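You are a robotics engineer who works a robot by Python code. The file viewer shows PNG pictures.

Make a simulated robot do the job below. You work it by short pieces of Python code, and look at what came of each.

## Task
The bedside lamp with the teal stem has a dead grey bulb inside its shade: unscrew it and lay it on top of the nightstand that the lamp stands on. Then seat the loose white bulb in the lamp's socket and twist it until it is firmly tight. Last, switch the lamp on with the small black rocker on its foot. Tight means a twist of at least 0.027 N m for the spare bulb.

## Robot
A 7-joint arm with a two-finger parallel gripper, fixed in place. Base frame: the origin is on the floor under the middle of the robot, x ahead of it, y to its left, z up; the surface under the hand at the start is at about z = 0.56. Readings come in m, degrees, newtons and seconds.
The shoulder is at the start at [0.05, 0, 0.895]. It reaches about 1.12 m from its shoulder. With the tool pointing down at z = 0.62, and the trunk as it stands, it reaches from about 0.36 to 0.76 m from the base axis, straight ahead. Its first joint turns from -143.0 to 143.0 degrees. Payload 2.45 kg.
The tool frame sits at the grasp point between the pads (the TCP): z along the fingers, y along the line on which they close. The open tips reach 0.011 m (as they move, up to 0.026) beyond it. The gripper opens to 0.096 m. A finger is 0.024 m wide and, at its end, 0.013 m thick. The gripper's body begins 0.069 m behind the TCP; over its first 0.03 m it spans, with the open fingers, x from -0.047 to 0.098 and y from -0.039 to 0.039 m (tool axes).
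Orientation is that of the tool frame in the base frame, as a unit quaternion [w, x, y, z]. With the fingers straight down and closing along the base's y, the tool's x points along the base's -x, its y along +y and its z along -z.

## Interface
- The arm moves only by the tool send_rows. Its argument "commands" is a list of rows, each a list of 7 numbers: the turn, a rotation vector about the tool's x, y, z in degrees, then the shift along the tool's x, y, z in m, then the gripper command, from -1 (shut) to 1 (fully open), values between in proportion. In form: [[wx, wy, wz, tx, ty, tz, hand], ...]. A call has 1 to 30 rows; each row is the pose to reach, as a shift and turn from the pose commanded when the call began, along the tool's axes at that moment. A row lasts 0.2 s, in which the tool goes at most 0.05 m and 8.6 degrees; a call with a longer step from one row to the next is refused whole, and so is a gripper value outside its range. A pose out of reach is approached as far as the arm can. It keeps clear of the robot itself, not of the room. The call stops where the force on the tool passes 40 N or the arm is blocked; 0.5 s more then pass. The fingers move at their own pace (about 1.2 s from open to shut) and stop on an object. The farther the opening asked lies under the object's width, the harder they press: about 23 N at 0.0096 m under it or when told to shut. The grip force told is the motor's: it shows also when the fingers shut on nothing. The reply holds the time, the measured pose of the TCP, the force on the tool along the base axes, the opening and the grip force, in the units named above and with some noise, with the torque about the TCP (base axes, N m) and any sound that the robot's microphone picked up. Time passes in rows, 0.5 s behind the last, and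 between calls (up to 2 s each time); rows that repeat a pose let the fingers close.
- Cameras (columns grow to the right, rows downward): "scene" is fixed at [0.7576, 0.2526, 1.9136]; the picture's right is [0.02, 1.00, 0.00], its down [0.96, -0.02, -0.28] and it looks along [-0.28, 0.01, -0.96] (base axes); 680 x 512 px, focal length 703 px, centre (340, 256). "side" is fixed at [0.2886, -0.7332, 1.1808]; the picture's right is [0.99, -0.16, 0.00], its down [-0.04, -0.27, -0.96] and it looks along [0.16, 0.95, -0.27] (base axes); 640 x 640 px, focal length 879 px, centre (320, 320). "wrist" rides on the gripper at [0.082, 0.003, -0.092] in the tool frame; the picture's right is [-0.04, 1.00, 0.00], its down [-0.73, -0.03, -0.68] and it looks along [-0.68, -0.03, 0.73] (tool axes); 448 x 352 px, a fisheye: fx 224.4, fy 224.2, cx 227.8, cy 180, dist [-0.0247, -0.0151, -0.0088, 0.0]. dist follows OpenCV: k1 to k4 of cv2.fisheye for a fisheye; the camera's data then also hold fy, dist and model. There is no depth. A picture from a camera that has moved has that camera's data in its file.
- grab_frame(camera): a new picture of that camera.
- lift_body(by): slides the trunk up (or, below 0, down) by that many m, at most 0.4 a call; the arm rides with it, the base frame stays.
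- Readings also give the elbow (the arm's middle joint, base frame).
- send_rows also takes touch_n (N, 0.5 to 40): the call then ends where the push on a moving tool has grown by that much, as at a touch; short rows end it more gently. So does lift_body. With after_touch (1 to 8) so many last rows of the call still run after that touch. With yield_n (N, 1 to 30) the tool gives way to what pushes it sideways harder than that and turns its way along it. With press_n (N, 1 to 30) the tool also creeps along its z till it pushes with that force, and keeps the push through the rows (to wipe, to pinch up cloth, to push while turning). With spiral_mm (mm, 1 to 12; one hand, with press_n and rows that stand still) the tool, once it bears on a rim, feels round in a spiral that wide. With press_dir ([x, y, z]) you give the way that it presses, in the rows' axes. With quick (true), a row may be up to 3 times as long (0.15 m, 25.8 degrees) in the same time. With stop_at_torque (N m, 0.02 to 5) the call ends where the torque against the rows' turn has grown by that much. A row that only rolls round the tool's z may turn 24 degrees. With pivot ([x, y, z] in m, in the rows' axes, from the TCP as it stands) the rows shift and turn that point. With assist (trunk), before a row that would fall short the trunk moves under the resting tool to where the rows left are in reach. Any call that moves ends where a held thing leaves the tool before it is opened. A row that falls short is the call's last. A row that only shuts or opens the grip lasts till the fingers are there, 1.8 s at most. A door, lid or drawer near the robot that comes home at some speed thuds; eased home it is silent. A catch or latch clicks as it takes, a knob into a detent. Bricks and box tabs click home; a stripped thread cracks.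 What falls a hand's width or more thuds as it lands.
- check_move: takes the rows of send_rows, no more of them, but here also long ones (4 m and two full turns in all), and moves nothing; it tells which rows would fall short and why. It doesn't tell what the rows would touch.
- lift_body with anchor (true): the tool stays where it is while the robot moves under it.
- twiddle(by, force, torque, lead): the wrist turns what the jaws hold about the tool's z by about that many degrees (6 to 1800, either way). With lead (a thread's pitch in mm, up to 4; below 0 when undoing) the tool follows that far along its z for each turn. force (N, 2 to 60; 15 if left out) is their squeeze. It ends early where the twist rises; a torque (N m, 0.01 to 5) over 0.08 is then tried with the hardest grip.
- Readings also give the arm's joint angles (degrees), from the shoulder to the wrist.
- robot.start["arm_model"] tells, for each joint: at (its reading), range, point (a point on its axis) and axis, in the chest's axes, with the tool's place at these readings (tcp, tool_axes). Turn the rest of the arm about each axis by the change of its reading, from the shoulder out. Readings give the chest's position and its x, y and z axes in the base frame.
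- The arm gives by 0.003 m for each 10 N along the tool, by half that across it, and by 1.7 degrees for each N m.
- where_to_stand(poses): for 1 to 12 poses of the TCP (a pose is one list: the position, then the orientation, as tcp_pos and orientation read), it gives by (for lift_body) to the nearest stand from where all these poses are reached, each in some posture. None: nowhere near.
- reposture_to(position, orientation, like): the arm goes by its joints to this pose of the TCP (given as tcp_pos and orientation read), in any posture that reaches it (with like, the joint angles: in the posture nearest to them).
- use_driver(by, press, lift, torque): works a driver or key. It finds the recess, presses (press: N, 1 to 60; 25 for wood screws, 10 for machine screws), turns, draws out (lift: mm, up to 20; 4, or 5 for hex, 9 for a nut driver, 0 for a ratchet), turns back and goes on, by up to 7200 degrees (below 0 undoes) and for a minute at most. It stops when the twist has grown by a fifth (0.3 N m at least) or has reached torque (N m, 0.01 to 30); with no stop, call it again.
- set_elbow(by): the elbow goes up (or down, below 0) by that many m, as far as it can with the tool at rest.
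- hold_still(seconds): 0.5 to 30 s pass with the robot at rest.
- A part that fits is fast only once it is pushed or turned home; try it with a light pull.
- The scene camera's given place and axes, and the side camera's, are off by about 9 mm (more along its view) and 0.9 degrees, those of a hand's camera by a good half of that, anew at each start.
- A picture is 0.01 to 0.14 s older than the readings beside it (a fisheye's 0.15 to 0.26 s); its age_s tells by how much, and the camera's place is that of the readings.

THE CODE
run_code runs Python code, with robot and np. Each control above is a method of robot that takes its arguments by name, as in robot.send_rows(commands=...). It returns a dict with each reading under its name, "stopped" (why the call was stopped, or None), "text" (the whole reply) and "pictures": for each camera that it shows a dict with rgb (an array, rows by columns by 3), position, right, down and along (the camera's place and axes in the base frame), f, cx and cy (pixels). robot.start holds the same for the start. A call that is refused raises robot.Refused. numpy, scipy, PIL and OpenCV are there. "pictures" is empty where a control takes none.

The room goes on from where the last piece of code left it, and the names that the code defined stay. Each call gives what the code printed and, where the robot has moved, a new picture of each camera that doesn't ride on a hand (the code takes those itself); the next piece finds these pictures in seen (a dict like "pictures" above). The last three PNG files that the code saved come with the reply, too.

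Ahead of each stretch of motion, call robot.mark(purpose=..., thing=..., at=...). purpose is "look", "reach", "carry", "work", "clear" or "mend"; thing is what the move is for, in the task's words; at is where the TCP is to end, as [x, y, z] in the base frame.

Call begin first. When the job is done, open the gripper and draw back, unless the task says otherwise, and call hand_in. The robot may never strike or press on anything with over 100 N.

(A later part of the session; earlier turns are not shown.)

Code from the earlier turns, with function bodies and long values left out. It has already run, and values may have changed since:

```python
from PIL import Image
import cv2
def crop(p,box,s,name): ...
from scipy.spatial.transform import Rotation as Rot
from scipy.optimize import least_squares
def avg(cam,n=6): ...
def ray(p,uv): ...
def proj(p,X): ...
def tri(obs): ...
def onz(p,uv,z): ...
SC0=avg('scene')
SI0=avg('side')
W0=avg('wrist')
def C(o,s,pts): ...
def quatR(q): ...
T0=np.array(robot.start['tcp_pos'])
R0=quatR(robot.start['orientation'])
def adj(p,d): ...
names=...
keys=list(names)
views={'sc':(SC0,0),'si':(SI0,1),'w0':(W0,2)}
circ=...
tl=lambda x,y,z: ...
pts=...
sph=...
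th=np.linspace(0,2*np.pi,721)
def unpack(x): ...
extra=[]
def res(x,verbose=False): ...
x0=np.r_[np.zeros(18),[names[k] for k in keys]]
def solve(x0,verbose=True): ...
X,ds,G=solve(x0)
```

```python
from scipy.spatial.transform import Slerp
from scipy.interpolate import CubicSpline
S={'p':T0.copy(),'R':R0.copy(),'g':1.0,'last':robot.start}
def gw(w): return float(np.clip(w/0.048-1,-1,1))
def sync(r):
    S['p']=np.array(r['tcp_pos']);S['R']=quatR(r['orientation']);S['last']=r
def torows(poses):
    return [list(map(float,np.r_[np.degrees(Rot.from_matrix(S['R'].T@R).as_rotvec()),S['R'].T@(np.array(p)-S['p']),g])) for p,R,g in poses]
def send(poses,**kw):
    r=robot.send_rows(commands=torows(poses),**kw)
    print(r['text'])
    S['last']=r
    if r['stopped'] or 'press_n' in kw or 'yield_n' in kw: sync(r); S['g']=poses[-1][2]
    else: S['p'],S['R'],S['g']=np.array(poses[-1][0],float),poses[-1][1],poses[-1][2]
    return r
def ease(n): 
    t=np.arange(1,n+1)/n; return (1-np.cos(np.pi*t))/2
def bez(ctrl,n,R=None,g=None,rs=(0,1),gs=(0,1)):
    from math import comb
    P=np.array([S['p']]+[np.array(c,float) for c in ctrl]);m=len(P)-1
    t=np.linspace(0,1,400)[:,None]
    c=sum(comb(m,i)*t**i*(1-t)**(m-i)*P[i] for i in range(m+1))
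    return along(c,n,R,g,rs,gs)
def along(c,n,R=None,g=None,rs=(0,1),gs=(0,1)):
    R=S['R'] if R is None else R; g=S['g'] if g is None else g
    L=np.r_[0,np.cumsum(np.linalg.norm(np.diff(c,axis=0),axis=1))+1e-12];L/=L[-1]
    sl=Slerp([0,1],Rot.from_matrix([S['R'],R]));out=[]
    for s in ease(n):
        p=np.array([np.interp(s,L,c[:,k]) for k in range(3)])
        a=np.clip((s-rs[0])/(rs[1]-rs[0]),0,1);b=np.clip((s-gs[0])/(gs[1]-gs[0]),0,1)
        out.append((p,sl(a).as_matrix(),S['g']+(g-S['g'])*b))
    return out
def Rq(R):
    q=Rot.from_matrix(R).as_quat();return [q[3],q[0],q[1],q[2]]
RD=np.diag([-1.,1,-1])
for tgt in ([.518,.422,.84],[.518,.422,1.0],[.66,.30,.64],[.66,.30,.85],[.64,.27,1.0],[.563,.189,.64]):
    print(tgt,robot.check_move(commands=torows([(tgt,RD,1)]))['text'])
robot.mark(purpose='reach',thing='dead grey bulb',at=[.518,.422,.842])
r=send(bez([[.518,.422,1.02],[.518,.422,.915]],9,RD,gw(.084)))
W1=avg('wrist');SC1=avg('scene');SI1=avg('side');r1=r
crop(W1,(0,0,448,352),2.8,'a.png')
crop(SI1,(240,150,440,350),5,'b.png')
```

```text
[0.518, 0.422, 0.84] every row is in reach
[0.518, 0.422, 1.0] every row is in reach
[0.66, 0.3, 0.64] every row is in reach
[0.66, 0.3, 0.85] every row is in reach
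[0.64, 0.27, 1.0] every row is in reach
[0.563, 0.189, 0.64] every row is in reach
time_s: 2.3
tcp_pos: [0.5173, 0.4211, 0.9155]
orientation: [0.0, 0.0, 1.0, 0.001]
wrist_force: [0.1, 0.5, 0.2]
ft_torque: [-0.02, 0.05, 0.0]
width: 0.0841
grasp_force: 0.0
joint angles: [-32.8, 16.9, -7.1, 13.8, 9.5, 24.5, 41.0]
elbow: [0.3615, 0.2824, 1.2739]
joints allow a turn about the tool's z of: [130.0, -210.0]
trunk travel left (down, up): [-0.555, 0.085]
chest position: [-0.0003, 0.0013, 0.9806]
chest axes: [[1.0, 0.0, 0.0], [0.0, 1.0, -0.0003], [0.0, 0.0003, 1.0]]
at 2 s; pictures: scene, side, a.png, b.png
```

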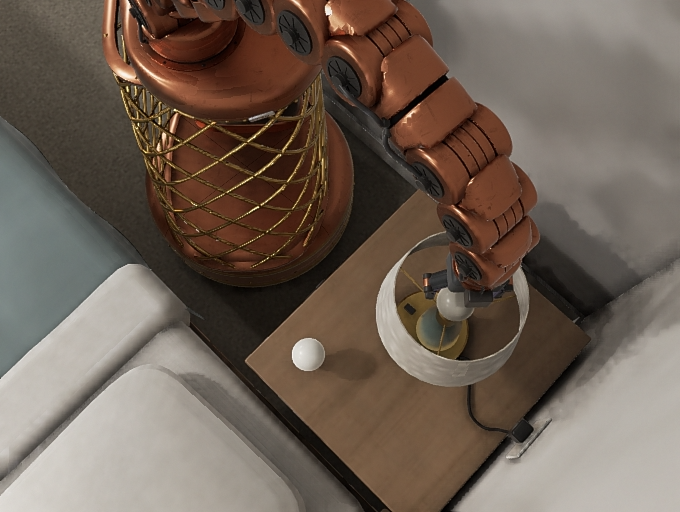

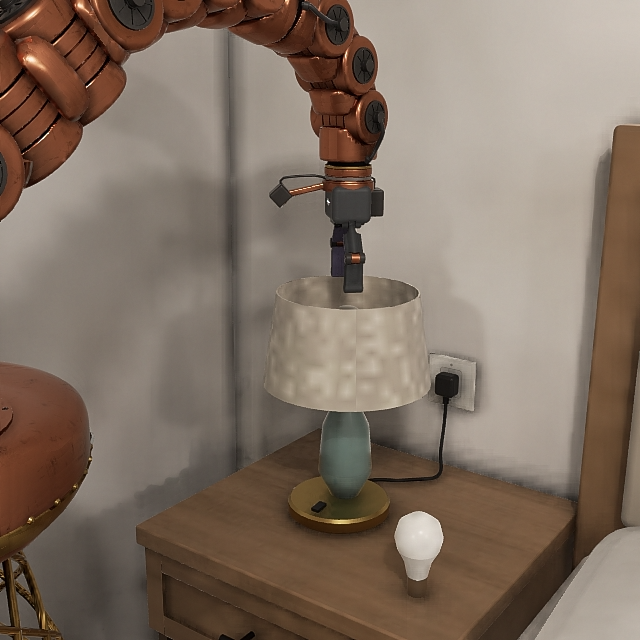

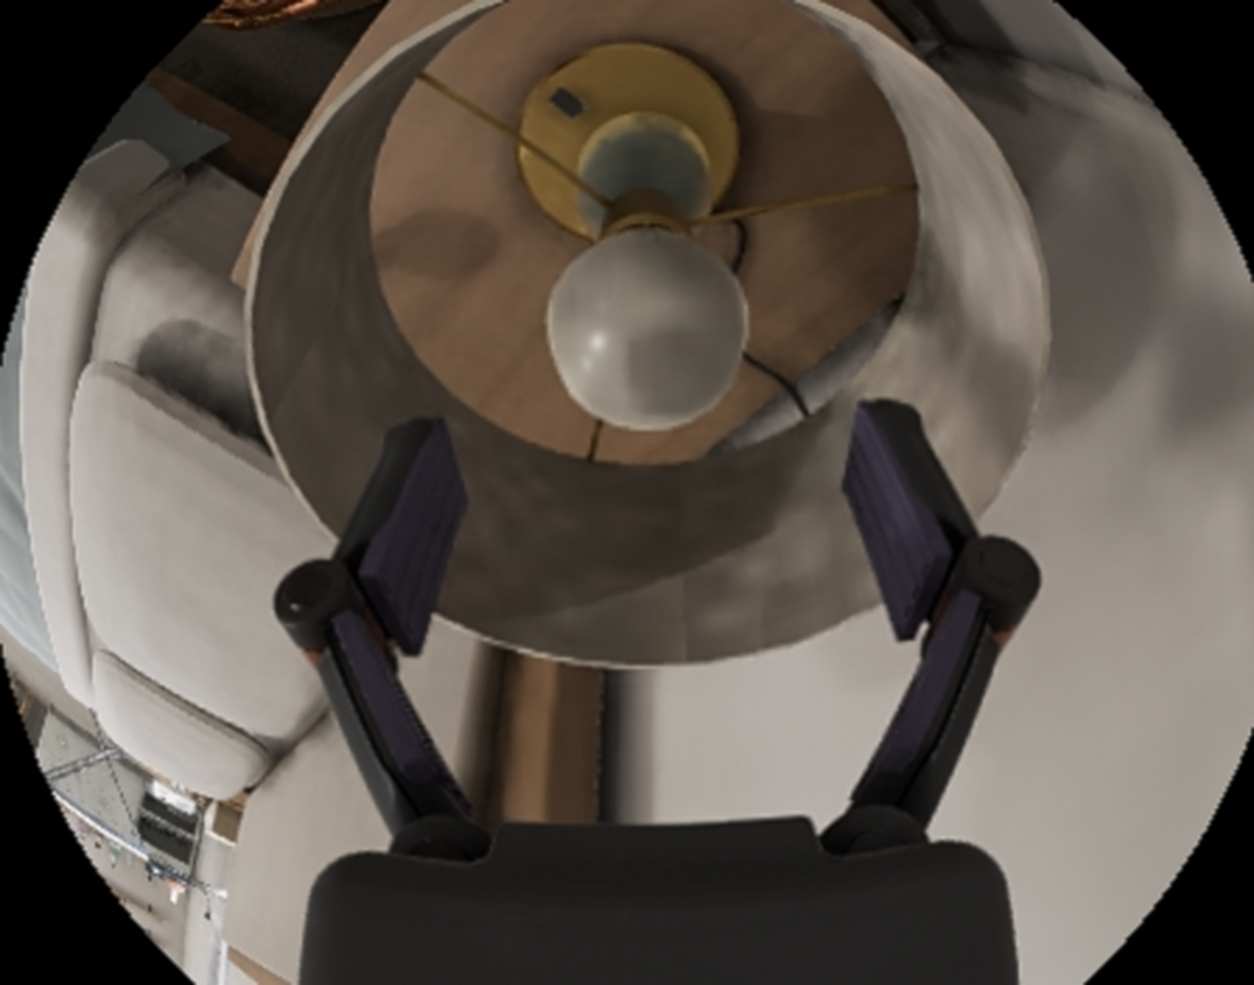

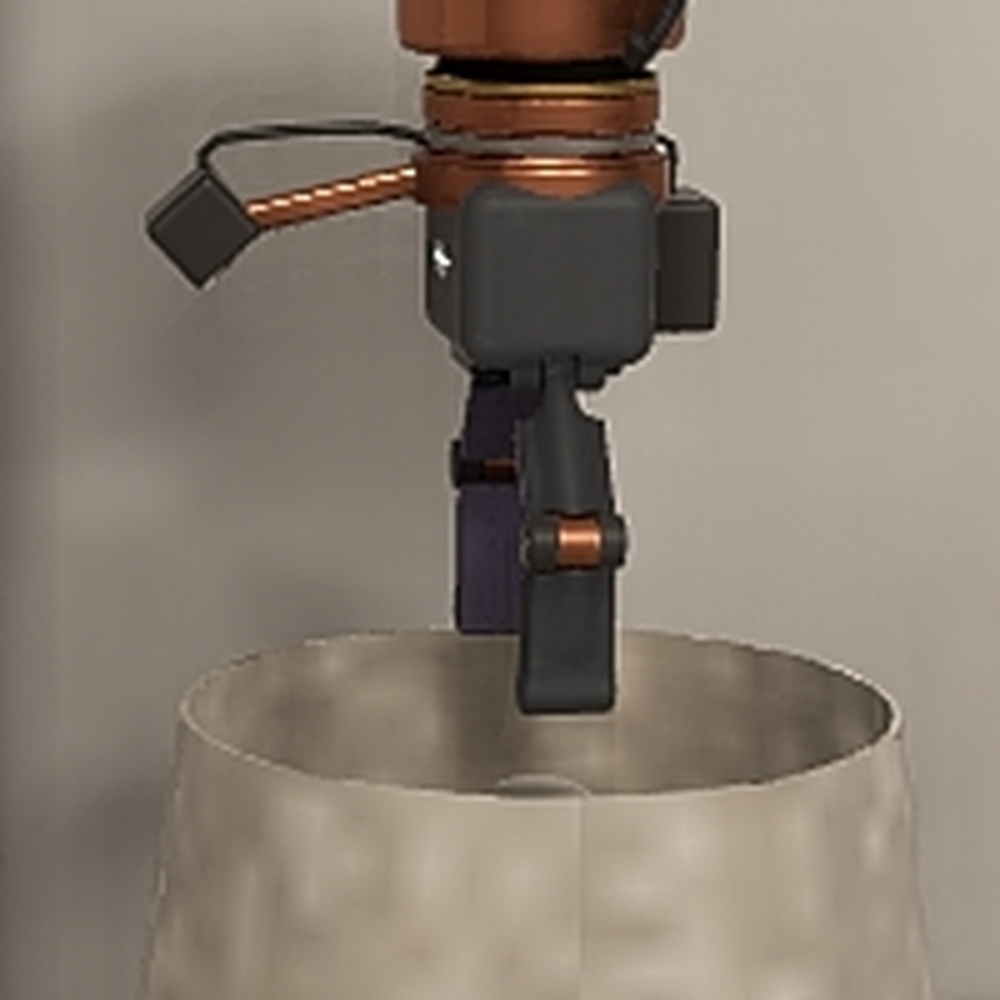

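```python
views['w1']=(W1,2)
T1=np.array(r1['tcp_pos']);R1=quatR(r1['orientation'])
print(W1['position'],T1+R1@R0.T@(W0['position']-T0))
tl1=lambda x,y,z:T1+R1@np.array([x,y,z])
names['tip1']=.015;keys=list(names)
circ+=[('w1','zt','rt',C((0,0),2.8,[(480,5),(380,63),(300,150),(255,260),(252,380),(285,475),(440,625),(540,656),(640,666),(760,654),(870,610),(1000,495),(1040,400),(1050,310),(1020,180),(940,75),(830,8)])),
('w1','zb','rb',C((0,0),2.8,[(420,73),(380,150),(371,220),(395,320),(470,412),(590,461),(660,465),(860,365),(905,290),(919,200),(895,100),(840,30)]))]
pts+=[('w1',lambda g:[g['lx'],g['ly'],g['zg']],C((0,0),2.8,(648,329)),.5),
('w1',lambda g:[g['kx'],g['ky'],g['kz']],C((0,0),2.8,(567,101)),.5),
('w1',lambda g:[g['ax'],g['ay'],g['tz']],C((0,0),2.8,(230,277)),.8),
('w1',lambda g:tl1(g['hw'],-.042,g['tip1']),C((0,0),2.8,(443,418)),.8),
('w1',lambda g:tl1(-g['hw'],-.042,g['tip1']),C((0,0),2.8,(469,501)),.8),
('w1',lambda g:tl1(g['hw'],.042,g['tip1']),C((0,0),2.8,(857,403)),.8),
('w1',lambda g:tl1(-g['hw'],.042,g['tip1']),C((0,0),2.8,(841,487)),.8),
('si',lambda g:tl1(g['hw'],.042,g['tip1']),C((240,150),5,(456,634)),.7),
('si',lambda g:tl1(0,-.05,g['tip1']),C((240,150),5,(567,714)),.7),
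('si',lambda g:[g['lx'],g['ly'],g['zg']+g['rg']*1.03],C((240,150),5,(540,774)),1)]
sph+=[('w1',lambda g:[g['lx'],g['ly'],g['zg']],C((0,0),2.8,[(547,325),(749,322),(648,430),(648,228)]))]
X,ds,G=solve(np.r_[X,.015])
```

```text
[0.4371 0.4241 1.0073] [0.4357     0.42571479 1.00810941]
w0 zt [-0.7 -1.3 -1.9 -1.1 -0.9 -1.7 -0.7 -0.3  0.4 -0.4  0.2  1.  -0.1 -0.4
  0.2]
w0 zb [-0.4 -0.8 -0.8 -0.6 -0.4  0.   0.5  0.3  1.  -0.4 -0.6  0.6]
sc zt [-0.5 -0.9 -0.9 -0.3 -0.   0.2  0.4  1.1  1.5  1.  -0.1 -0.6]
sc zb [-0.5 -0.4 -0.5 -1.3 -0.6 -0.2 -0.1  0.5  0.9 -0.5  0.3  0.6]
si zt [-0.8 -0.1 -0.8  0.2 -0.2  0.7  0.5 -0.5]
si zb [ 0.1  0.4 -0.5  0.6  0.9]
w1 zt [ 1.   0.5  0.1  0.5  0.2 -0.2 -1.6  0.1  0.9  0.5  0.8 -0.2  0.7  0.6
 -1.  -1.   0.6]
w1 zb [ 1.2  0.9  1.   0.2 -1.2 -0.7 -0.4  2.2  2.   1.6 -0.5 -1.2]
w0 [[275.6 100.4]] [-0.1  0.2]
sc [[456.  302.3]] [ 0.2 -0.1]
w0 [[164.4  93. ]] [ 0.  -0.1]
sc [[308.4 354.6]] [-0.1  0.1]
si [[419.1 536.5]] [-0.1 -0.1]
si [[416.6 594.9]] [ 0.1 -1.2]
w0 [[132.4  89.2]] [-0.1 -0.3]
sc [[244.9 361.4]] [0. 0.]
w0 [[354.4  74. ]] [-0.1 -0.6]
sc [[591.4 338.9]] [0.1 0.1]
si [[319.3 428. ]] [ 0.2 -0. ]
sc [[410.  309.3]] [-0.2 -0.2]
si [[318.8 506. ]] [ 0.5 -0. ]
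w0 [[146.7 155.2]] [-0.6  0.7]
w0 [[157.1 186.1]] [-0.4 -0.4]
w0 [[318.7 148.7]] [-2.9 -0.2]
w0 [[311.7 180.2]] [-3.  -0.6]
w0 [[138.3 242.2]] [1.8 0.6]
w0 [[333.6 236.4]] [-6.2  0.5]
w0 [[118.9 213.9]] [3.  0.6]
w0 [[349.4 207.2]] [-7.3 -0.5]
sc [[388.8 229. ]] [0.3 0.1]
sc [[466.2 228.8]] [-0.3 -1.1]
si [[302.2 166.7]] [ 0.4 -0.4]
si [[325.8 175.8]] [-0.6 -0.5]
w1 [[231.4 117.5]] [ 0.8 -0.2]
w1 [[202.5  36.1]] [ 0.2 -0.3]
w1 [[82.1 98.9]] [0.1 0.3]
w1 [[158.2 149.3]] [ 1.3 -0.4]
w1 [[167.5 178.9]] [1.2 0.4]
w1 [[306.1 143.9]] [ 1.1 -1.6]
w1 [[300.4 173.9]] [ 0.9 -0.1]
si [[331.2 276.8]] [ 0.7 -0.3]
si [[353.4 292.8]] [-0.4 -1. ]
si [[348.  304.8]] [-0.3  0.3]
sph w0 [-0.3  0.1  0.   0.5]
sph sc [ 0.2 -0.4 -0.6 -0.3]
sph si [0.2 0.3]
sph w1 [ 0.3 -1.3  0.2  0.1]
[-11.5  12.4  17.4] [ 0.81 -0.26 -0.24]
[ -3.4  -0.3 -10.5] [ 0.03  0.32 -0.2 ]
[-1.3 -3.5  3.5] [-0.22 -1.02  0.69]
{'lx': (0.5204, 0.0006), 'ly': (0.4208, 0.0005), 'zt': (0.8889, 0.0013), 'rt': (0.0985, 0.0005), 'zb': (0.7562, 0.0017), 'rb': (0.1186, 0.0005), 'zg': (0.8382, 0.0015), 'wx': (0.565, 0.0013), 'wy': (0.184, 0.0014), 'wz': (0.6371, 0.0023), 'tz': (0.5572, 0.0028), 'ax': (0.5628, 0.002), 'ay': (0.0598, 0.0022), 'bx': (0.5327, 0.0019), 'by': (0.7228, 0.0022), 'kx': (0.4738, 0.0012), 'ky': (0.3749, 0.0011), 'kz': (0.5862, 0.0024), 'hw': (0.0119, 0.0002), 'tip': (0.0104, 0.0012), 'back': (-0.0322, 0.0013), 'rg': (0.0296, 0.0003), 'tip1': (0.0152, 0.0013)}
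at 2 s; pictures: none, as the robot has not moved
```

```python
robot.mark(purpose='reach',thing='dead grey bulb',at=[.5197,.4211,.840])
r=send(bez([[.5197,.4211,.89],[.5197,.4211,.840]],7,RD,gw(.074),gs=(.3,1)))
W2=avg('wrist');SI2=avg('side');r2=r
print(W2['position'])
crop(W2,(110,70,350,270),5,'a.png')
crop(SI2,(240,170,440,370),5,'b.png')
```

```text
time_s: 4.0
tcp_pos: [0.519, 0.4199, 0.8415]
orientation: [-0.002, 0.0, 1.0, 0.0]
wrist_force: [0.3, 0.3, 0.5]
ft_torque: [0.02, 0.06, 0.03]
width: 0.0738
grasp_force: 0.0
joint angles: [-32.5, 18.7, -7.6, 14.9, 9.5, 21.3, 40.9]
elbow: [0.3778, 0.2947, 1.2249]
joints allow a turn about the tool's z of: [130.0, -210.0]
trunk travel left (down, up): [-0.555, 0.085]
chest position: [-0.0002, 0.0013, 0.9806]
chest axes: [[1.0, 0.0, -0.0001], [0.0, 1.0, -0.0003], [0.0001, 0.0003, 1.0]]
[0.4376 0.4245 0.9332]
at 4 s; pictures: scene, side, a.png, b.png
```

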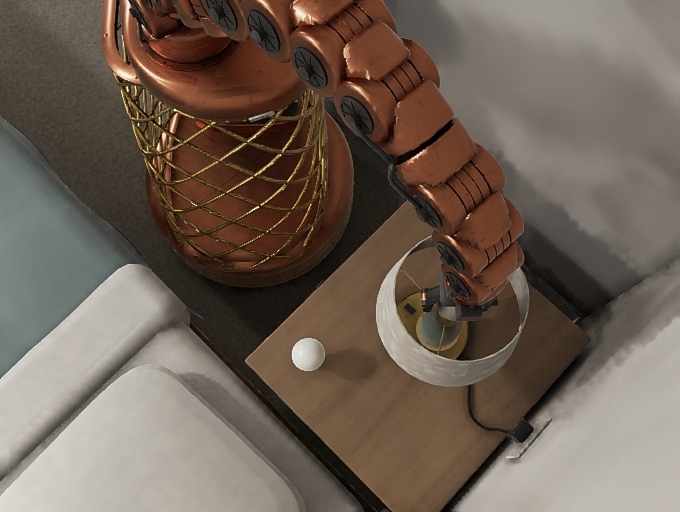

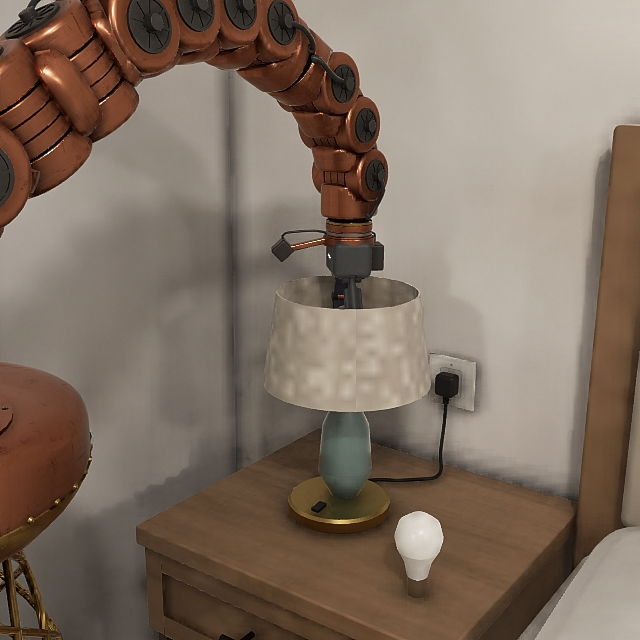

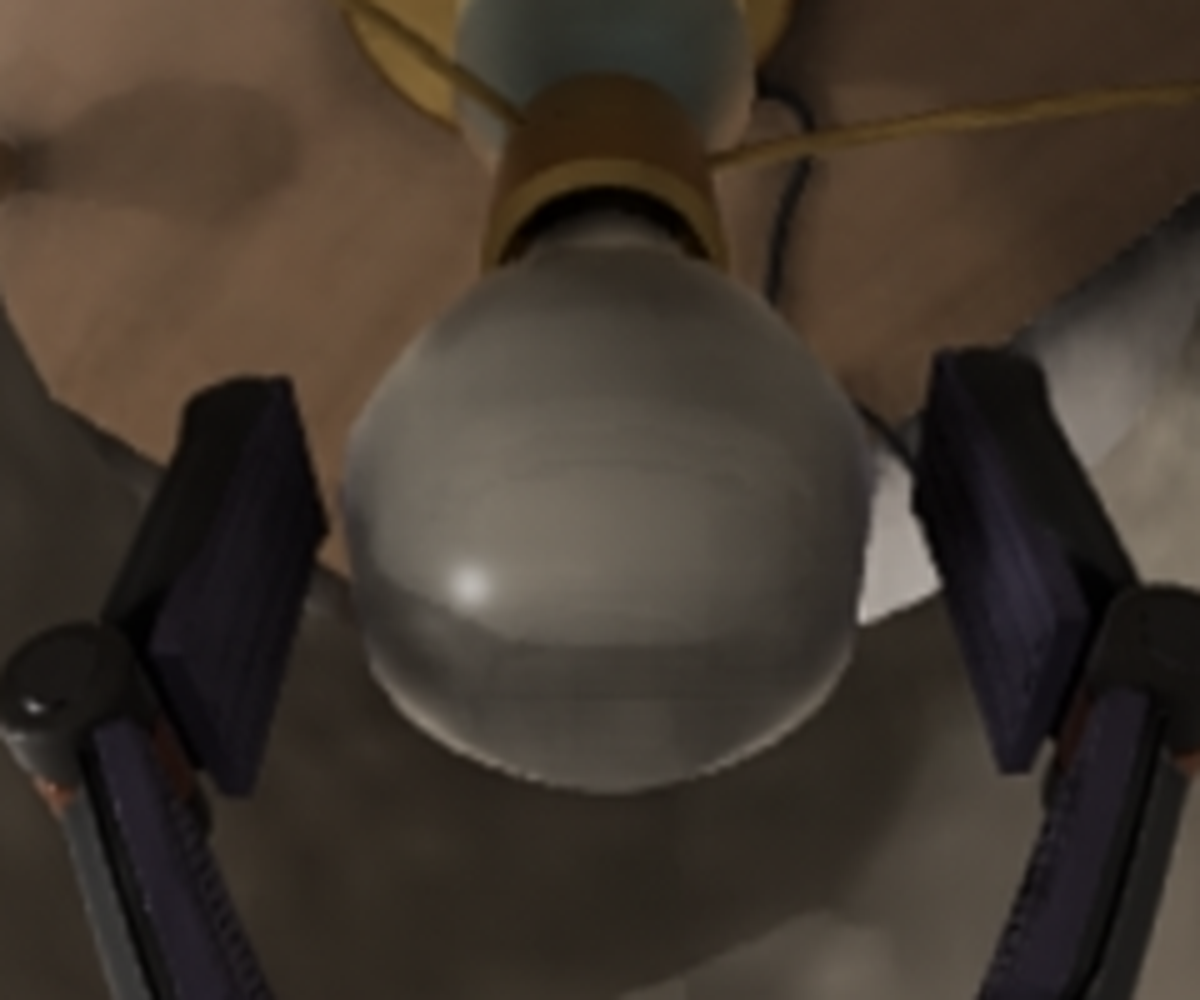

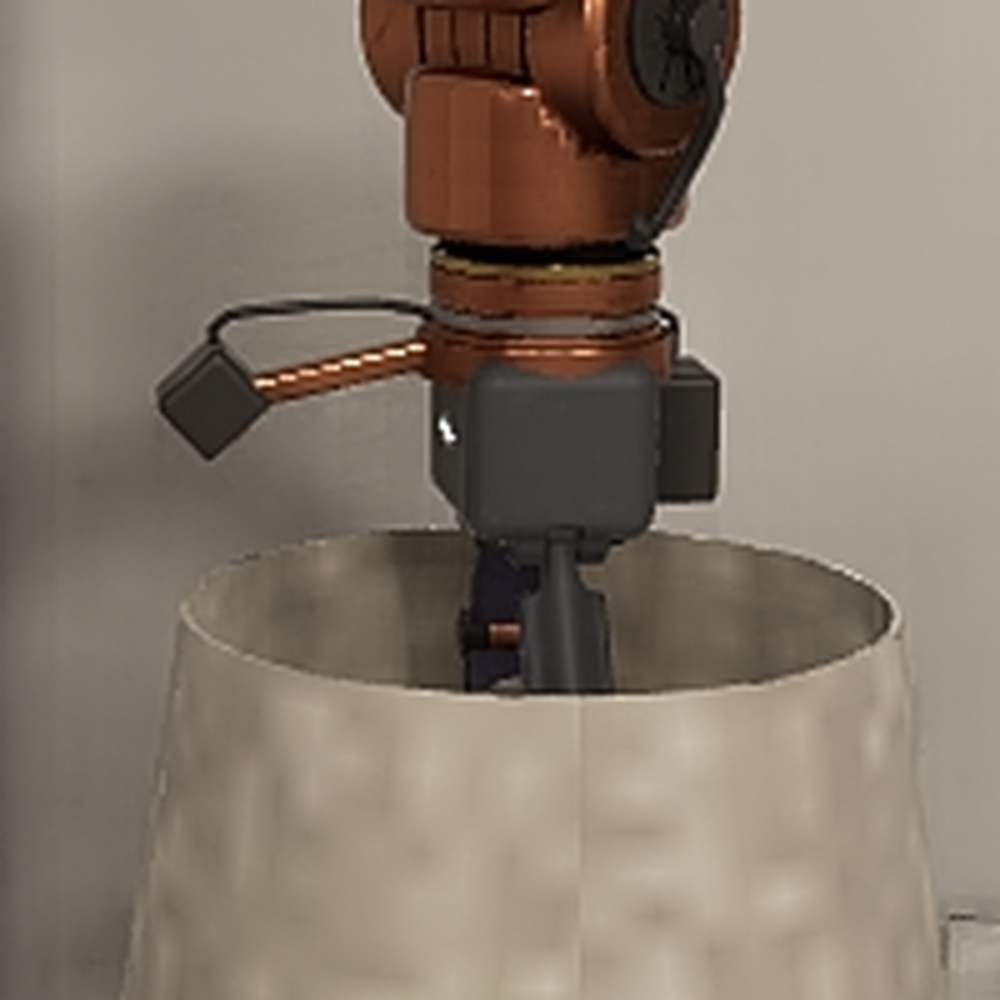

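```python
views['w2']=(W2,2)
pts+=[('w2',lambda g:[g['lx'],g['ly'],g['zg']],C((110,70),5,(610,519)),.7)]
X,ds,G=solve(X,False)
for d in (ds[2],np.array([-.0043,-.0027,.0065,*np.radians([.23,-.22,.48])])):
    print(tri([(adj(W0,d),(275.6,100.4)),(adj(W1,d),(231.4,117.5)),(adj(W2,d),(232,173.8))]))
si=adj(SI0,ds[1])
print((proj(si,[[.5195,.4205,.841+.125],[G['lx'],G['ly'],G['zt']],[.5195,.4205,G['zt']]])-[240,170])*5)
```

```text
[-11.2  13.3  15.1] [ 0.86 -0.31 -0.17]
[ -4.1   0.  -13.4] [ 0.03  0.35 -0.16]
[-1.  -3.3  3.4] [-0.16 -1.13  0.67]
{'lx': (0.5205, 0.0006), 'ly': (0.4206, 0.0004), 'zt': (0.8887, 0.0014), 'rt': (0.0987, 0.0005), 'zb': (0.7556, 0.0018), 'rb': (0.1189, 0.0005), 'zg': (0.8371, 0.0016), 'wx': (0.5648, 0.0013), 'wy': (0.1829, 0.0014), 'wz': (0.6363, 0.0024), 'tz': (0.5564, 0.0029), 'ax': (0.5624, 0.002), 'ay': (0.0583, 0.0022), 'bx': (0.5329, 0.0019), 'by': (0.7227, 0.0022), 'kx': (0.4735, 0.0011), 'ky': (0.3744, 0.0011), 'kz': (0.5854, 0.0025), 'hw': (0.0119, 0.0002), 'tip': (0.0104, 0.0012), 'back': (-0.0323, 0.0013), 'rg': (0.0297, 0.0003), 'tip1': (0.0152, 0.0013)}
(array([0.5221, 0.4206, 0.833 ]), [np.float64(0.0011), np.float64(0.0011), np.float64(0.001)])
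(array([0.5192, 0.4201, 0.8371]), [np.float64(0.002), np.float64(0.002), np.float64(0.002)])
[[539.92558675 330.86913991]
 [539.59266831 604.76159987]
 [536.27570217 605.00506424]]
at 4 s; pictures: none, as the robot has not moved
```

```python
robot.mark(purpose='work',thing='dead grey bulb',at=[.5197,.4211,.847])
r=robot.twiddle(by=-1080,force=15,lead=-3.6)
print(r['text']);sync(r)
W3=avg('wrist',3)
crop(W3,(0,0,448,352),2.6,'a.png')
```

```text
time_s: 17.8
tcp_pos: [0.5198, 0.4216, 0.8503]
orientation: [0.001, 0.996, 0.09, 0.001]
wrist_force: [-0.6, 0.9, -0.7]
ft_torque: [0.02, 0.03, -0.01]
width: 0.0583
grasp_force: 22.5
joint angles: [-34.4, 18.5, -6.2, 14.9, 7.5, 21.5, -149.1]
elbow: [0.3737, 0.2965, 1.2358]
trunk travel left (down, up): [-0.555, 0.085]
chest position: [-0.0003, 0.0013, 0.9806]
chest axes: [[1.0, 0.0, 0.0], [0.0, 1.0, -0.0003], [0.0, 0.0003, 1.0]]
fingers rolled: -370.0
strokes: 3
stopped: it has come off its thread and is still held
at 18 s; pictures: scene, side, a.png
```

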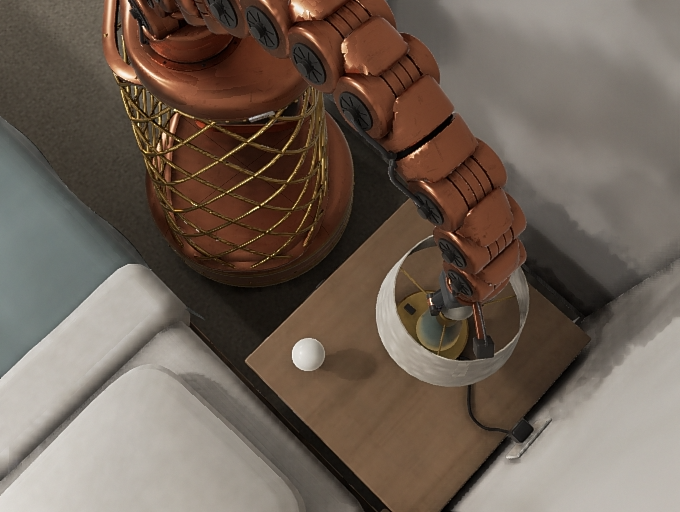

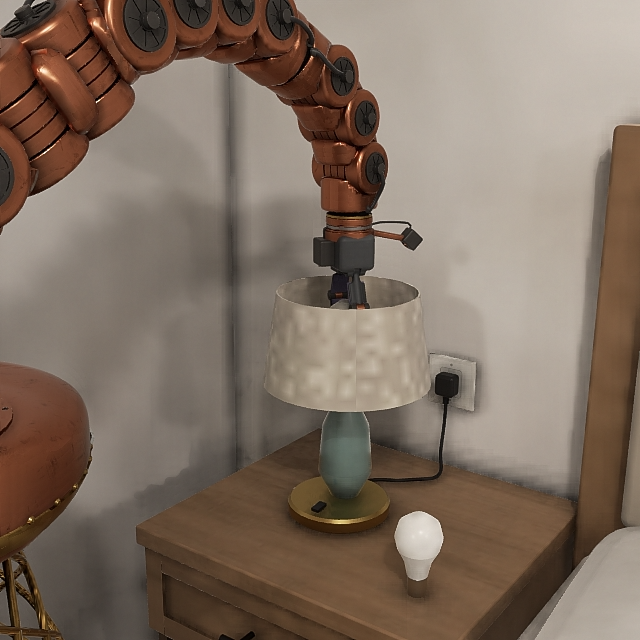

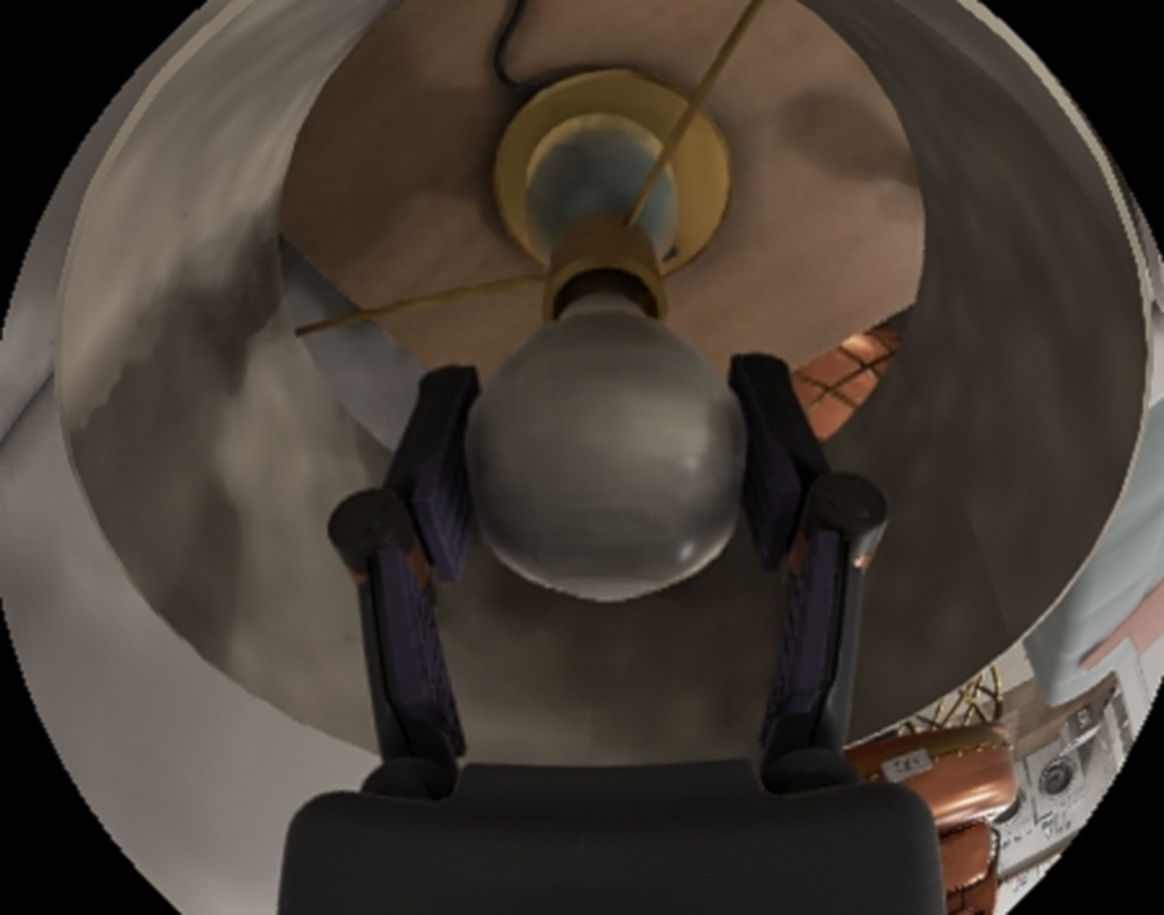

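```python
r3=r
crop(W3,(180,70,290,150),10,'a.png')
crop(W2,(180,70,290,150),10,'b.png')
sc=adj(SC0,ds[0]);si=adj(SI0,ds[1])
print('C',onz(si,(136,526.7),G['tz']),'edge',onz(sc,(230+560/3.5,190+1122/3.5),G['tz']))
im=np.ascontiguousarray(SC0['rgb'].astype(np.uint8))
for z in (.557,.637):
    u=proj(sc,[.65,.262,z])[0];cv2.circle(im,(int(u[0]),int(u[1])),7 if z<.6 else 16,(255,0,0),1)
Image.fromarray(im).save('c.png')
def Rz(a): return Rot.from_euler('z',a,degrees=True).as_matrix()
yaw=np.degrees(np.arctan2(S['R'][1,0],S['R'][0,0]));print(yaw)
RX=np.diag([1.,-1,-1])
for y in (yaw,0,-10,-20):
    print(y,robot.check_move(commands=torows([([.52,.4215,1.0],Rz(yaw)@RX,-1),([.63,.27,1.0],Rz(y)@RX,-1),([.65,.262,.9],Rz(y)@RX,-1),([.65,.262,.635],Rz(y)@RX,-1),([.65,.262,.72],Rz(y)@RX,-1),([.565,.183,.72],Rz(y)@RX,-1),([.565,.183,.635],Rz(y)@RX,-1)]))['text'])
```

```text
C [0.21412317 0.40878171 0.55640028] edge [0.83513955 0.32367569 0.55640028]
10.326726351021975
10.326726351021975 every row is in reach
0 every row is in reach
-10 every row is in reach
-20 every row is in reach
at 18 s; pictures: scene, side, a.png, b.png, c.png
```

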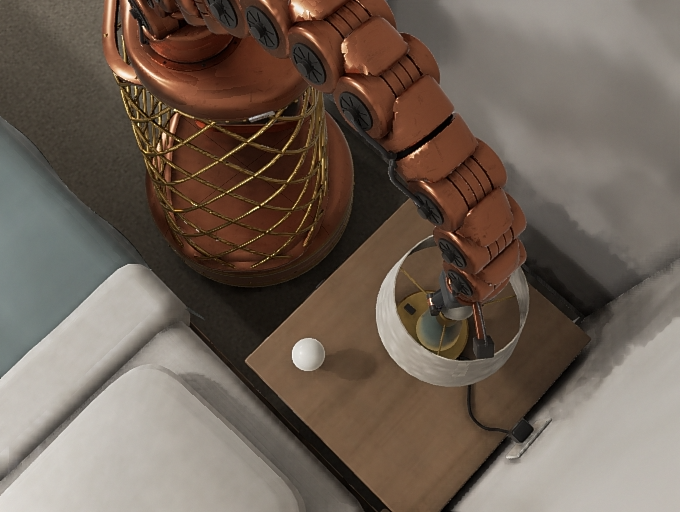

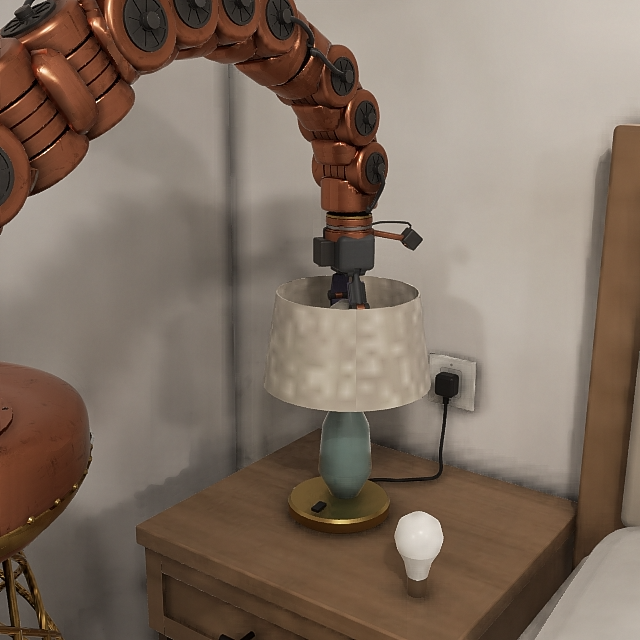

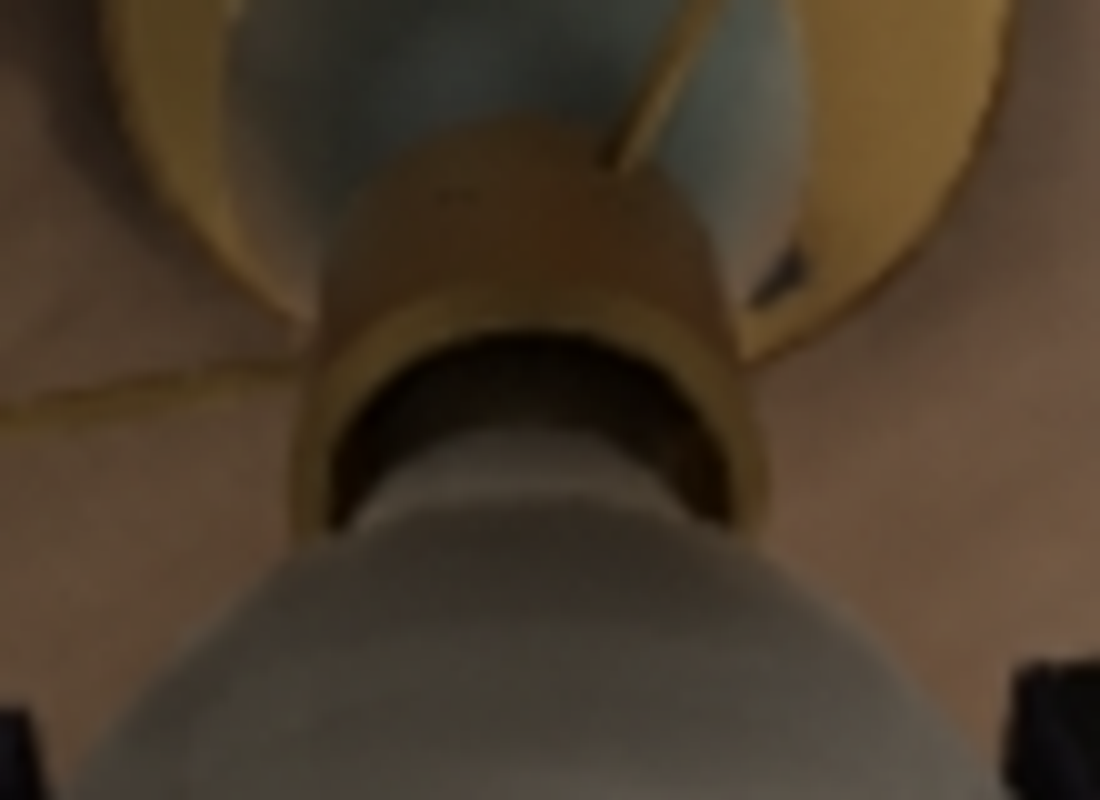

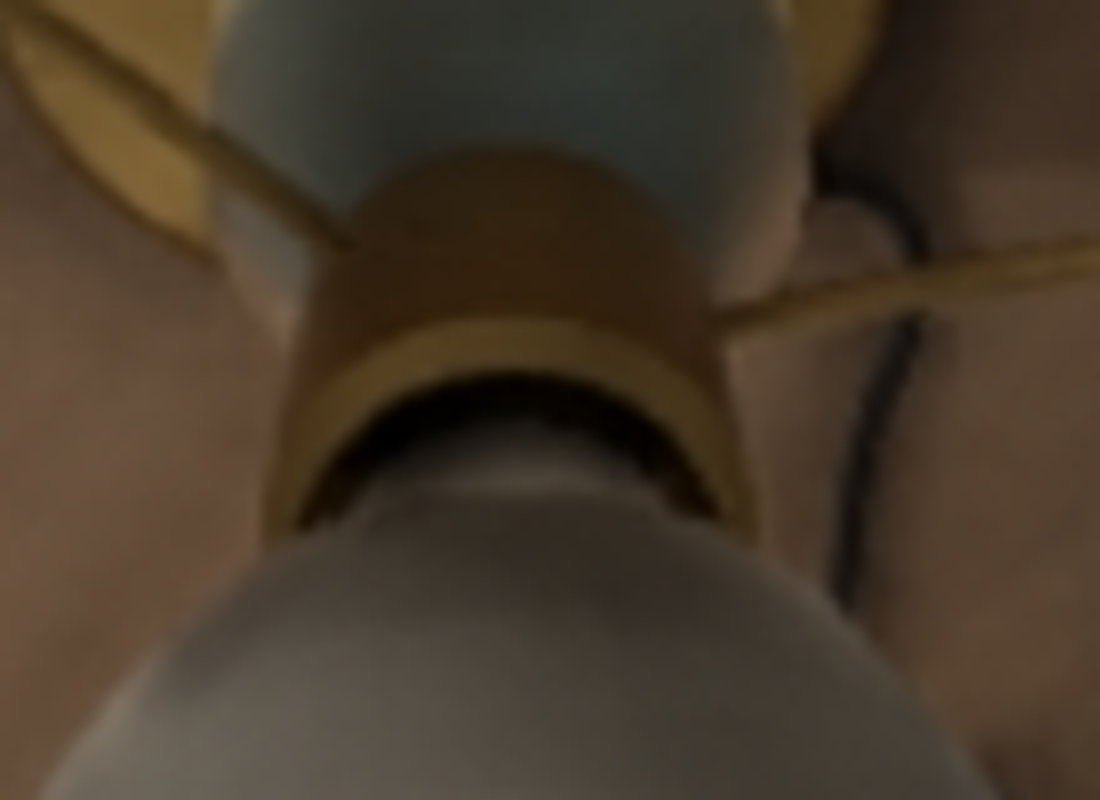

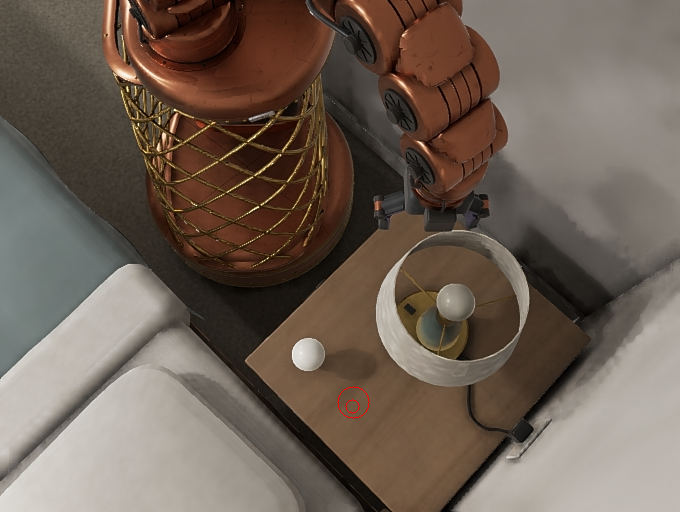

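```python
def poly(way,rad):
    P=[S['p']]+[np.array(w,float) for w in way];out=[P[0]]
    for i in range(1,len(P)-1):
        a,b,c=P[i-1],P[i],P[i+1];rr=rad[i-1]
        p0=b+(a-b)/np.linalg.norm(a-b)*rr;p2=b+(c-b)/np.linalg.norm(c-b)*rr
        for t in np.linspace(0,1,30): out.append((1-t)**2*p0+2*t*(1-t)*b+t*t*p2)
    out.append(P[-1]);return np.array(out)
S['g']=gw(.048)
RP=Rz(-5)@RX
ps=along(poly([[.5198,.4214,1.012],[.65,.262,1.012],[.65,.262,.658]],[.07,.08]),27,RP,rs=(.15,.6))
for p,R,g in ps: print(p.round(3),round(np.hypot(p[0]-.52,p[1]-.421),3))
print(robot.check_move(commands=torows(ps))['text'])
robot.mark(purpose='carry',thing='dead grey bulb',at=[.65,.262,.638])
r=send(ps)
W4=avg('wrist',3);SI4=avg('side');r4=r
crop(W4,(0,0,448,352),2.6,'a.png')
crop(SI4,(370,410,550,610),5.5,'b.png')
```

```text
[0.52  0.422 0.853] 0.001
[0.52  0.422 0.859] 0.001
[0.52  0.422 0.87 ] 0.001
[0.52  0.422 0.886] 0.001
[0.52  0.422 0.905] 0.001
[0.52  0.422 0.928] 0.001
[0.52  0.421 0.955] 0.0
[0.525 0.415 0.983] 0.008
[0.54  0.397 1.005] 0.032
[0.561 0.371 1.012] 0.065
[0.584 0.343 1.012] 0.101
[0.608 0.313 1.011] 0.139
[0.631 0.285 1.   ] 0.175
[0.646 0.267 0.97 ] 0.199
[0.65  0.262 0.933] 0.205
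[0.65  0.262 0.895] 0.205
[0.65  0.262 0.859] 0.205
[0.65  0.262 0.824] 0.205
[0.65  0.262 0.792] 0.205
[0.65  0.262 0.762] 0.205
[0.65  0.262 0.736] 0.205
[0.65  0.262 0.713] 0.205
[0.65  0.262 0.693] 0.205
[0.65  0.262 0.678] 0.205
[0.65  0.262 0.667] 0.205
[0.65  0.262 0.66 ] 0.205
[0.65  0.262 0.658] 0.205
every row is in reach
time_s: 23.4
tcp_pos: [0.6508, 0.2612, 0.6571]
orientation: [0.001, 0.999, -0.043, 0.001]
wrist_force: [0.5, -1.1, -0.2]
ft_torque: [-0.02, 0.01, 0.02]
width: 0.0583
grasp_force: 22.7
joint angles: [-21.2, 26.4, -1.8, 12.3, 0.7, 17.2, -150.9]
elbow: [0.5014, 0.1954, 1.0753]
joints allow a turn about the tool's z of: [340.0, -20.0]
trunk travel left (down, up): [-0.555, 0.085]
chest position: [-0.0004, 0.0012, 0.9806]
chest axes: [[1.0, 0.0, 0.0001], [0.0, 1.0, -0.0002], [-0.0001, 0.0002, 1.0]]
at 23 s; pictures: scene, side, a.png, b.png
```

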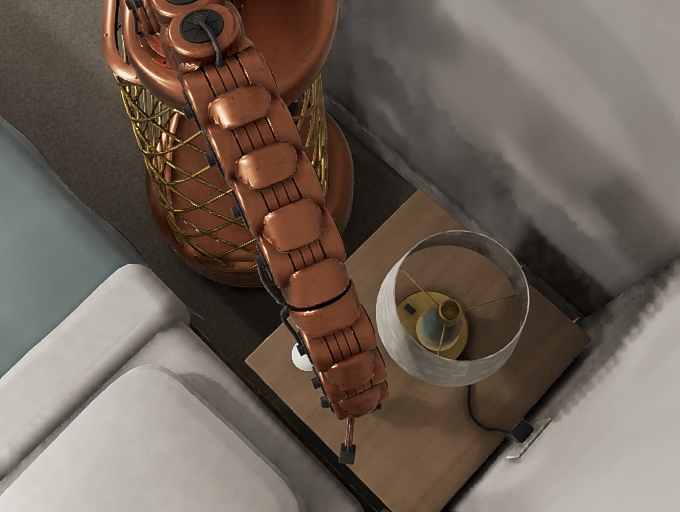

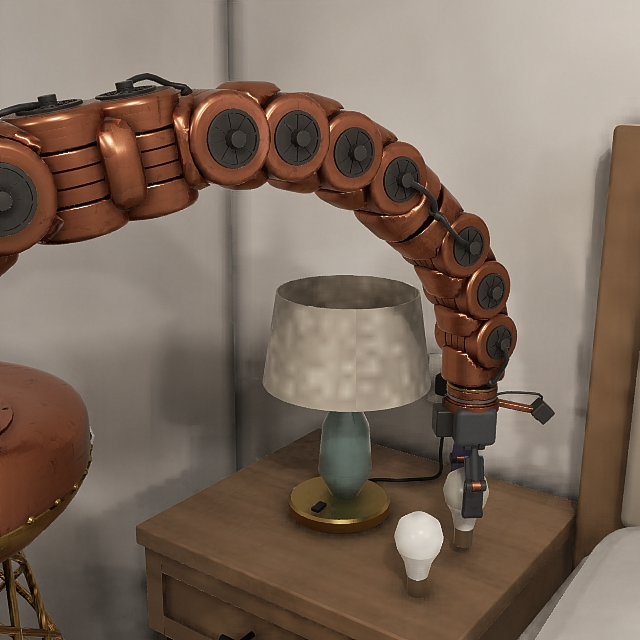

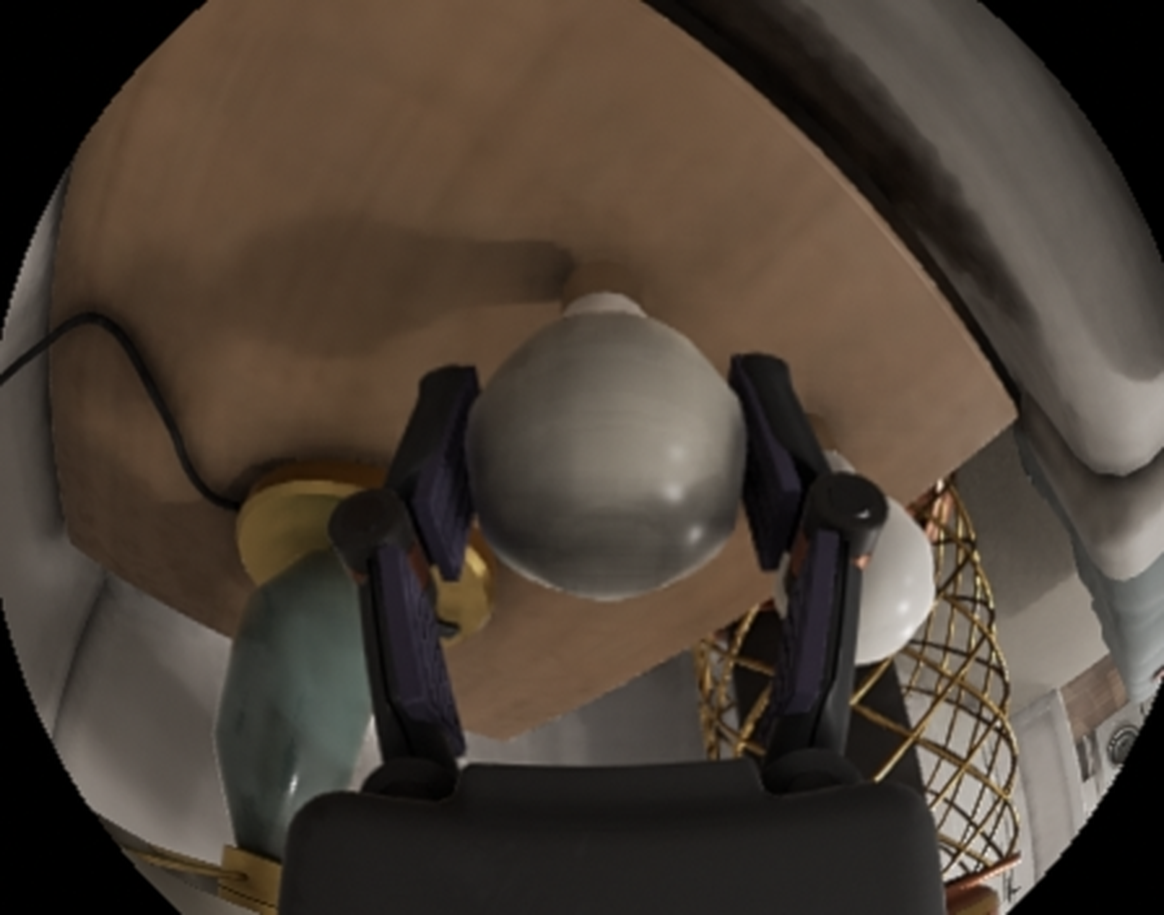

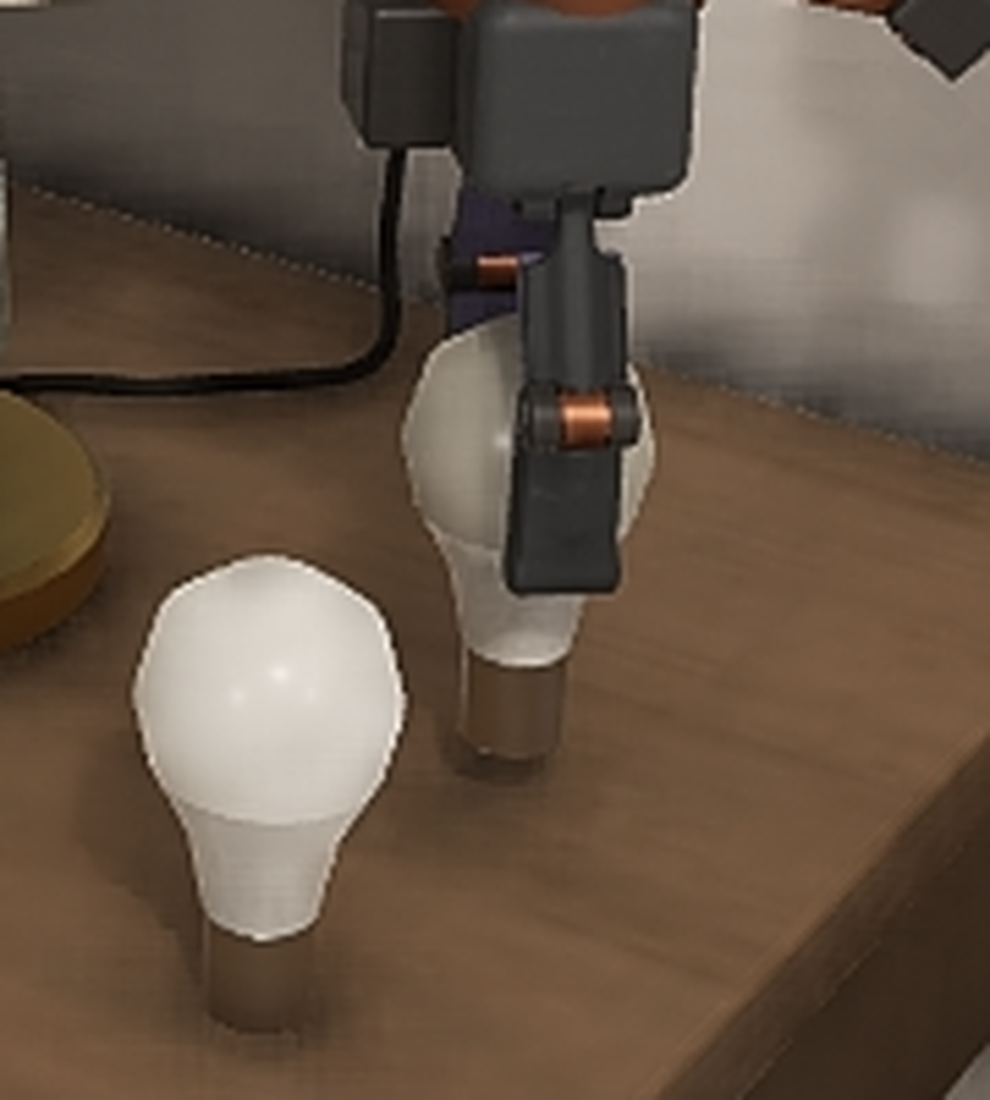

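```python
robot.mark(purpose='carry',thing='dead grey bulb',at=[.65,.262,.645])
ps=[(np.array([.65,.262,z]),RP,S['g']) for z in np.arange(.656,.627,-.002)]
r=send(ps,touch_n=2.5);r5=r
SI5=avg('side');SC5=avg('scene');W5=avg('wrist',3)
crop(SI5,(370,410,550,610),5.5,'b.png')
crop(SC5,(385,275,485,375),10,'c.png')
```

```text
time_s: 26.0
tcp_pos: [0.649, 0.2625, 0.6414]
orientation: [0.001, 0.999, -0.04, 0.001]
wrist_force: [-0.1, 0.7, 0.5]
ft_torque: [-0.02, 0.02, -0.01]
width: 0.0583
grasp_force: 23.2
joint angles: [-21.0, 27.1, -2.0, 11.9, 0.6, 17.0, -150.8]
elbow: [0.5013, 0.1947, 1.0599]
joints allow a turn about the tool's z of: [340.0, -30.0]
trunk travel left (down, up): [-0.555, 0.085]
chest position: [-0.0003, 0.0012, 0.9805]
chest axes: [[1.0, 0.0, 0.0], [0.0, 1.0, -0.0002], [0.0, 0.0002, 1.0]]
stopped in row 10: the force on the tool changed by as much as was asked; the commanded pose now lies on the row's line, as far along as the tool got
at 26 s; pictures: scene, side, b.png, c.png
```

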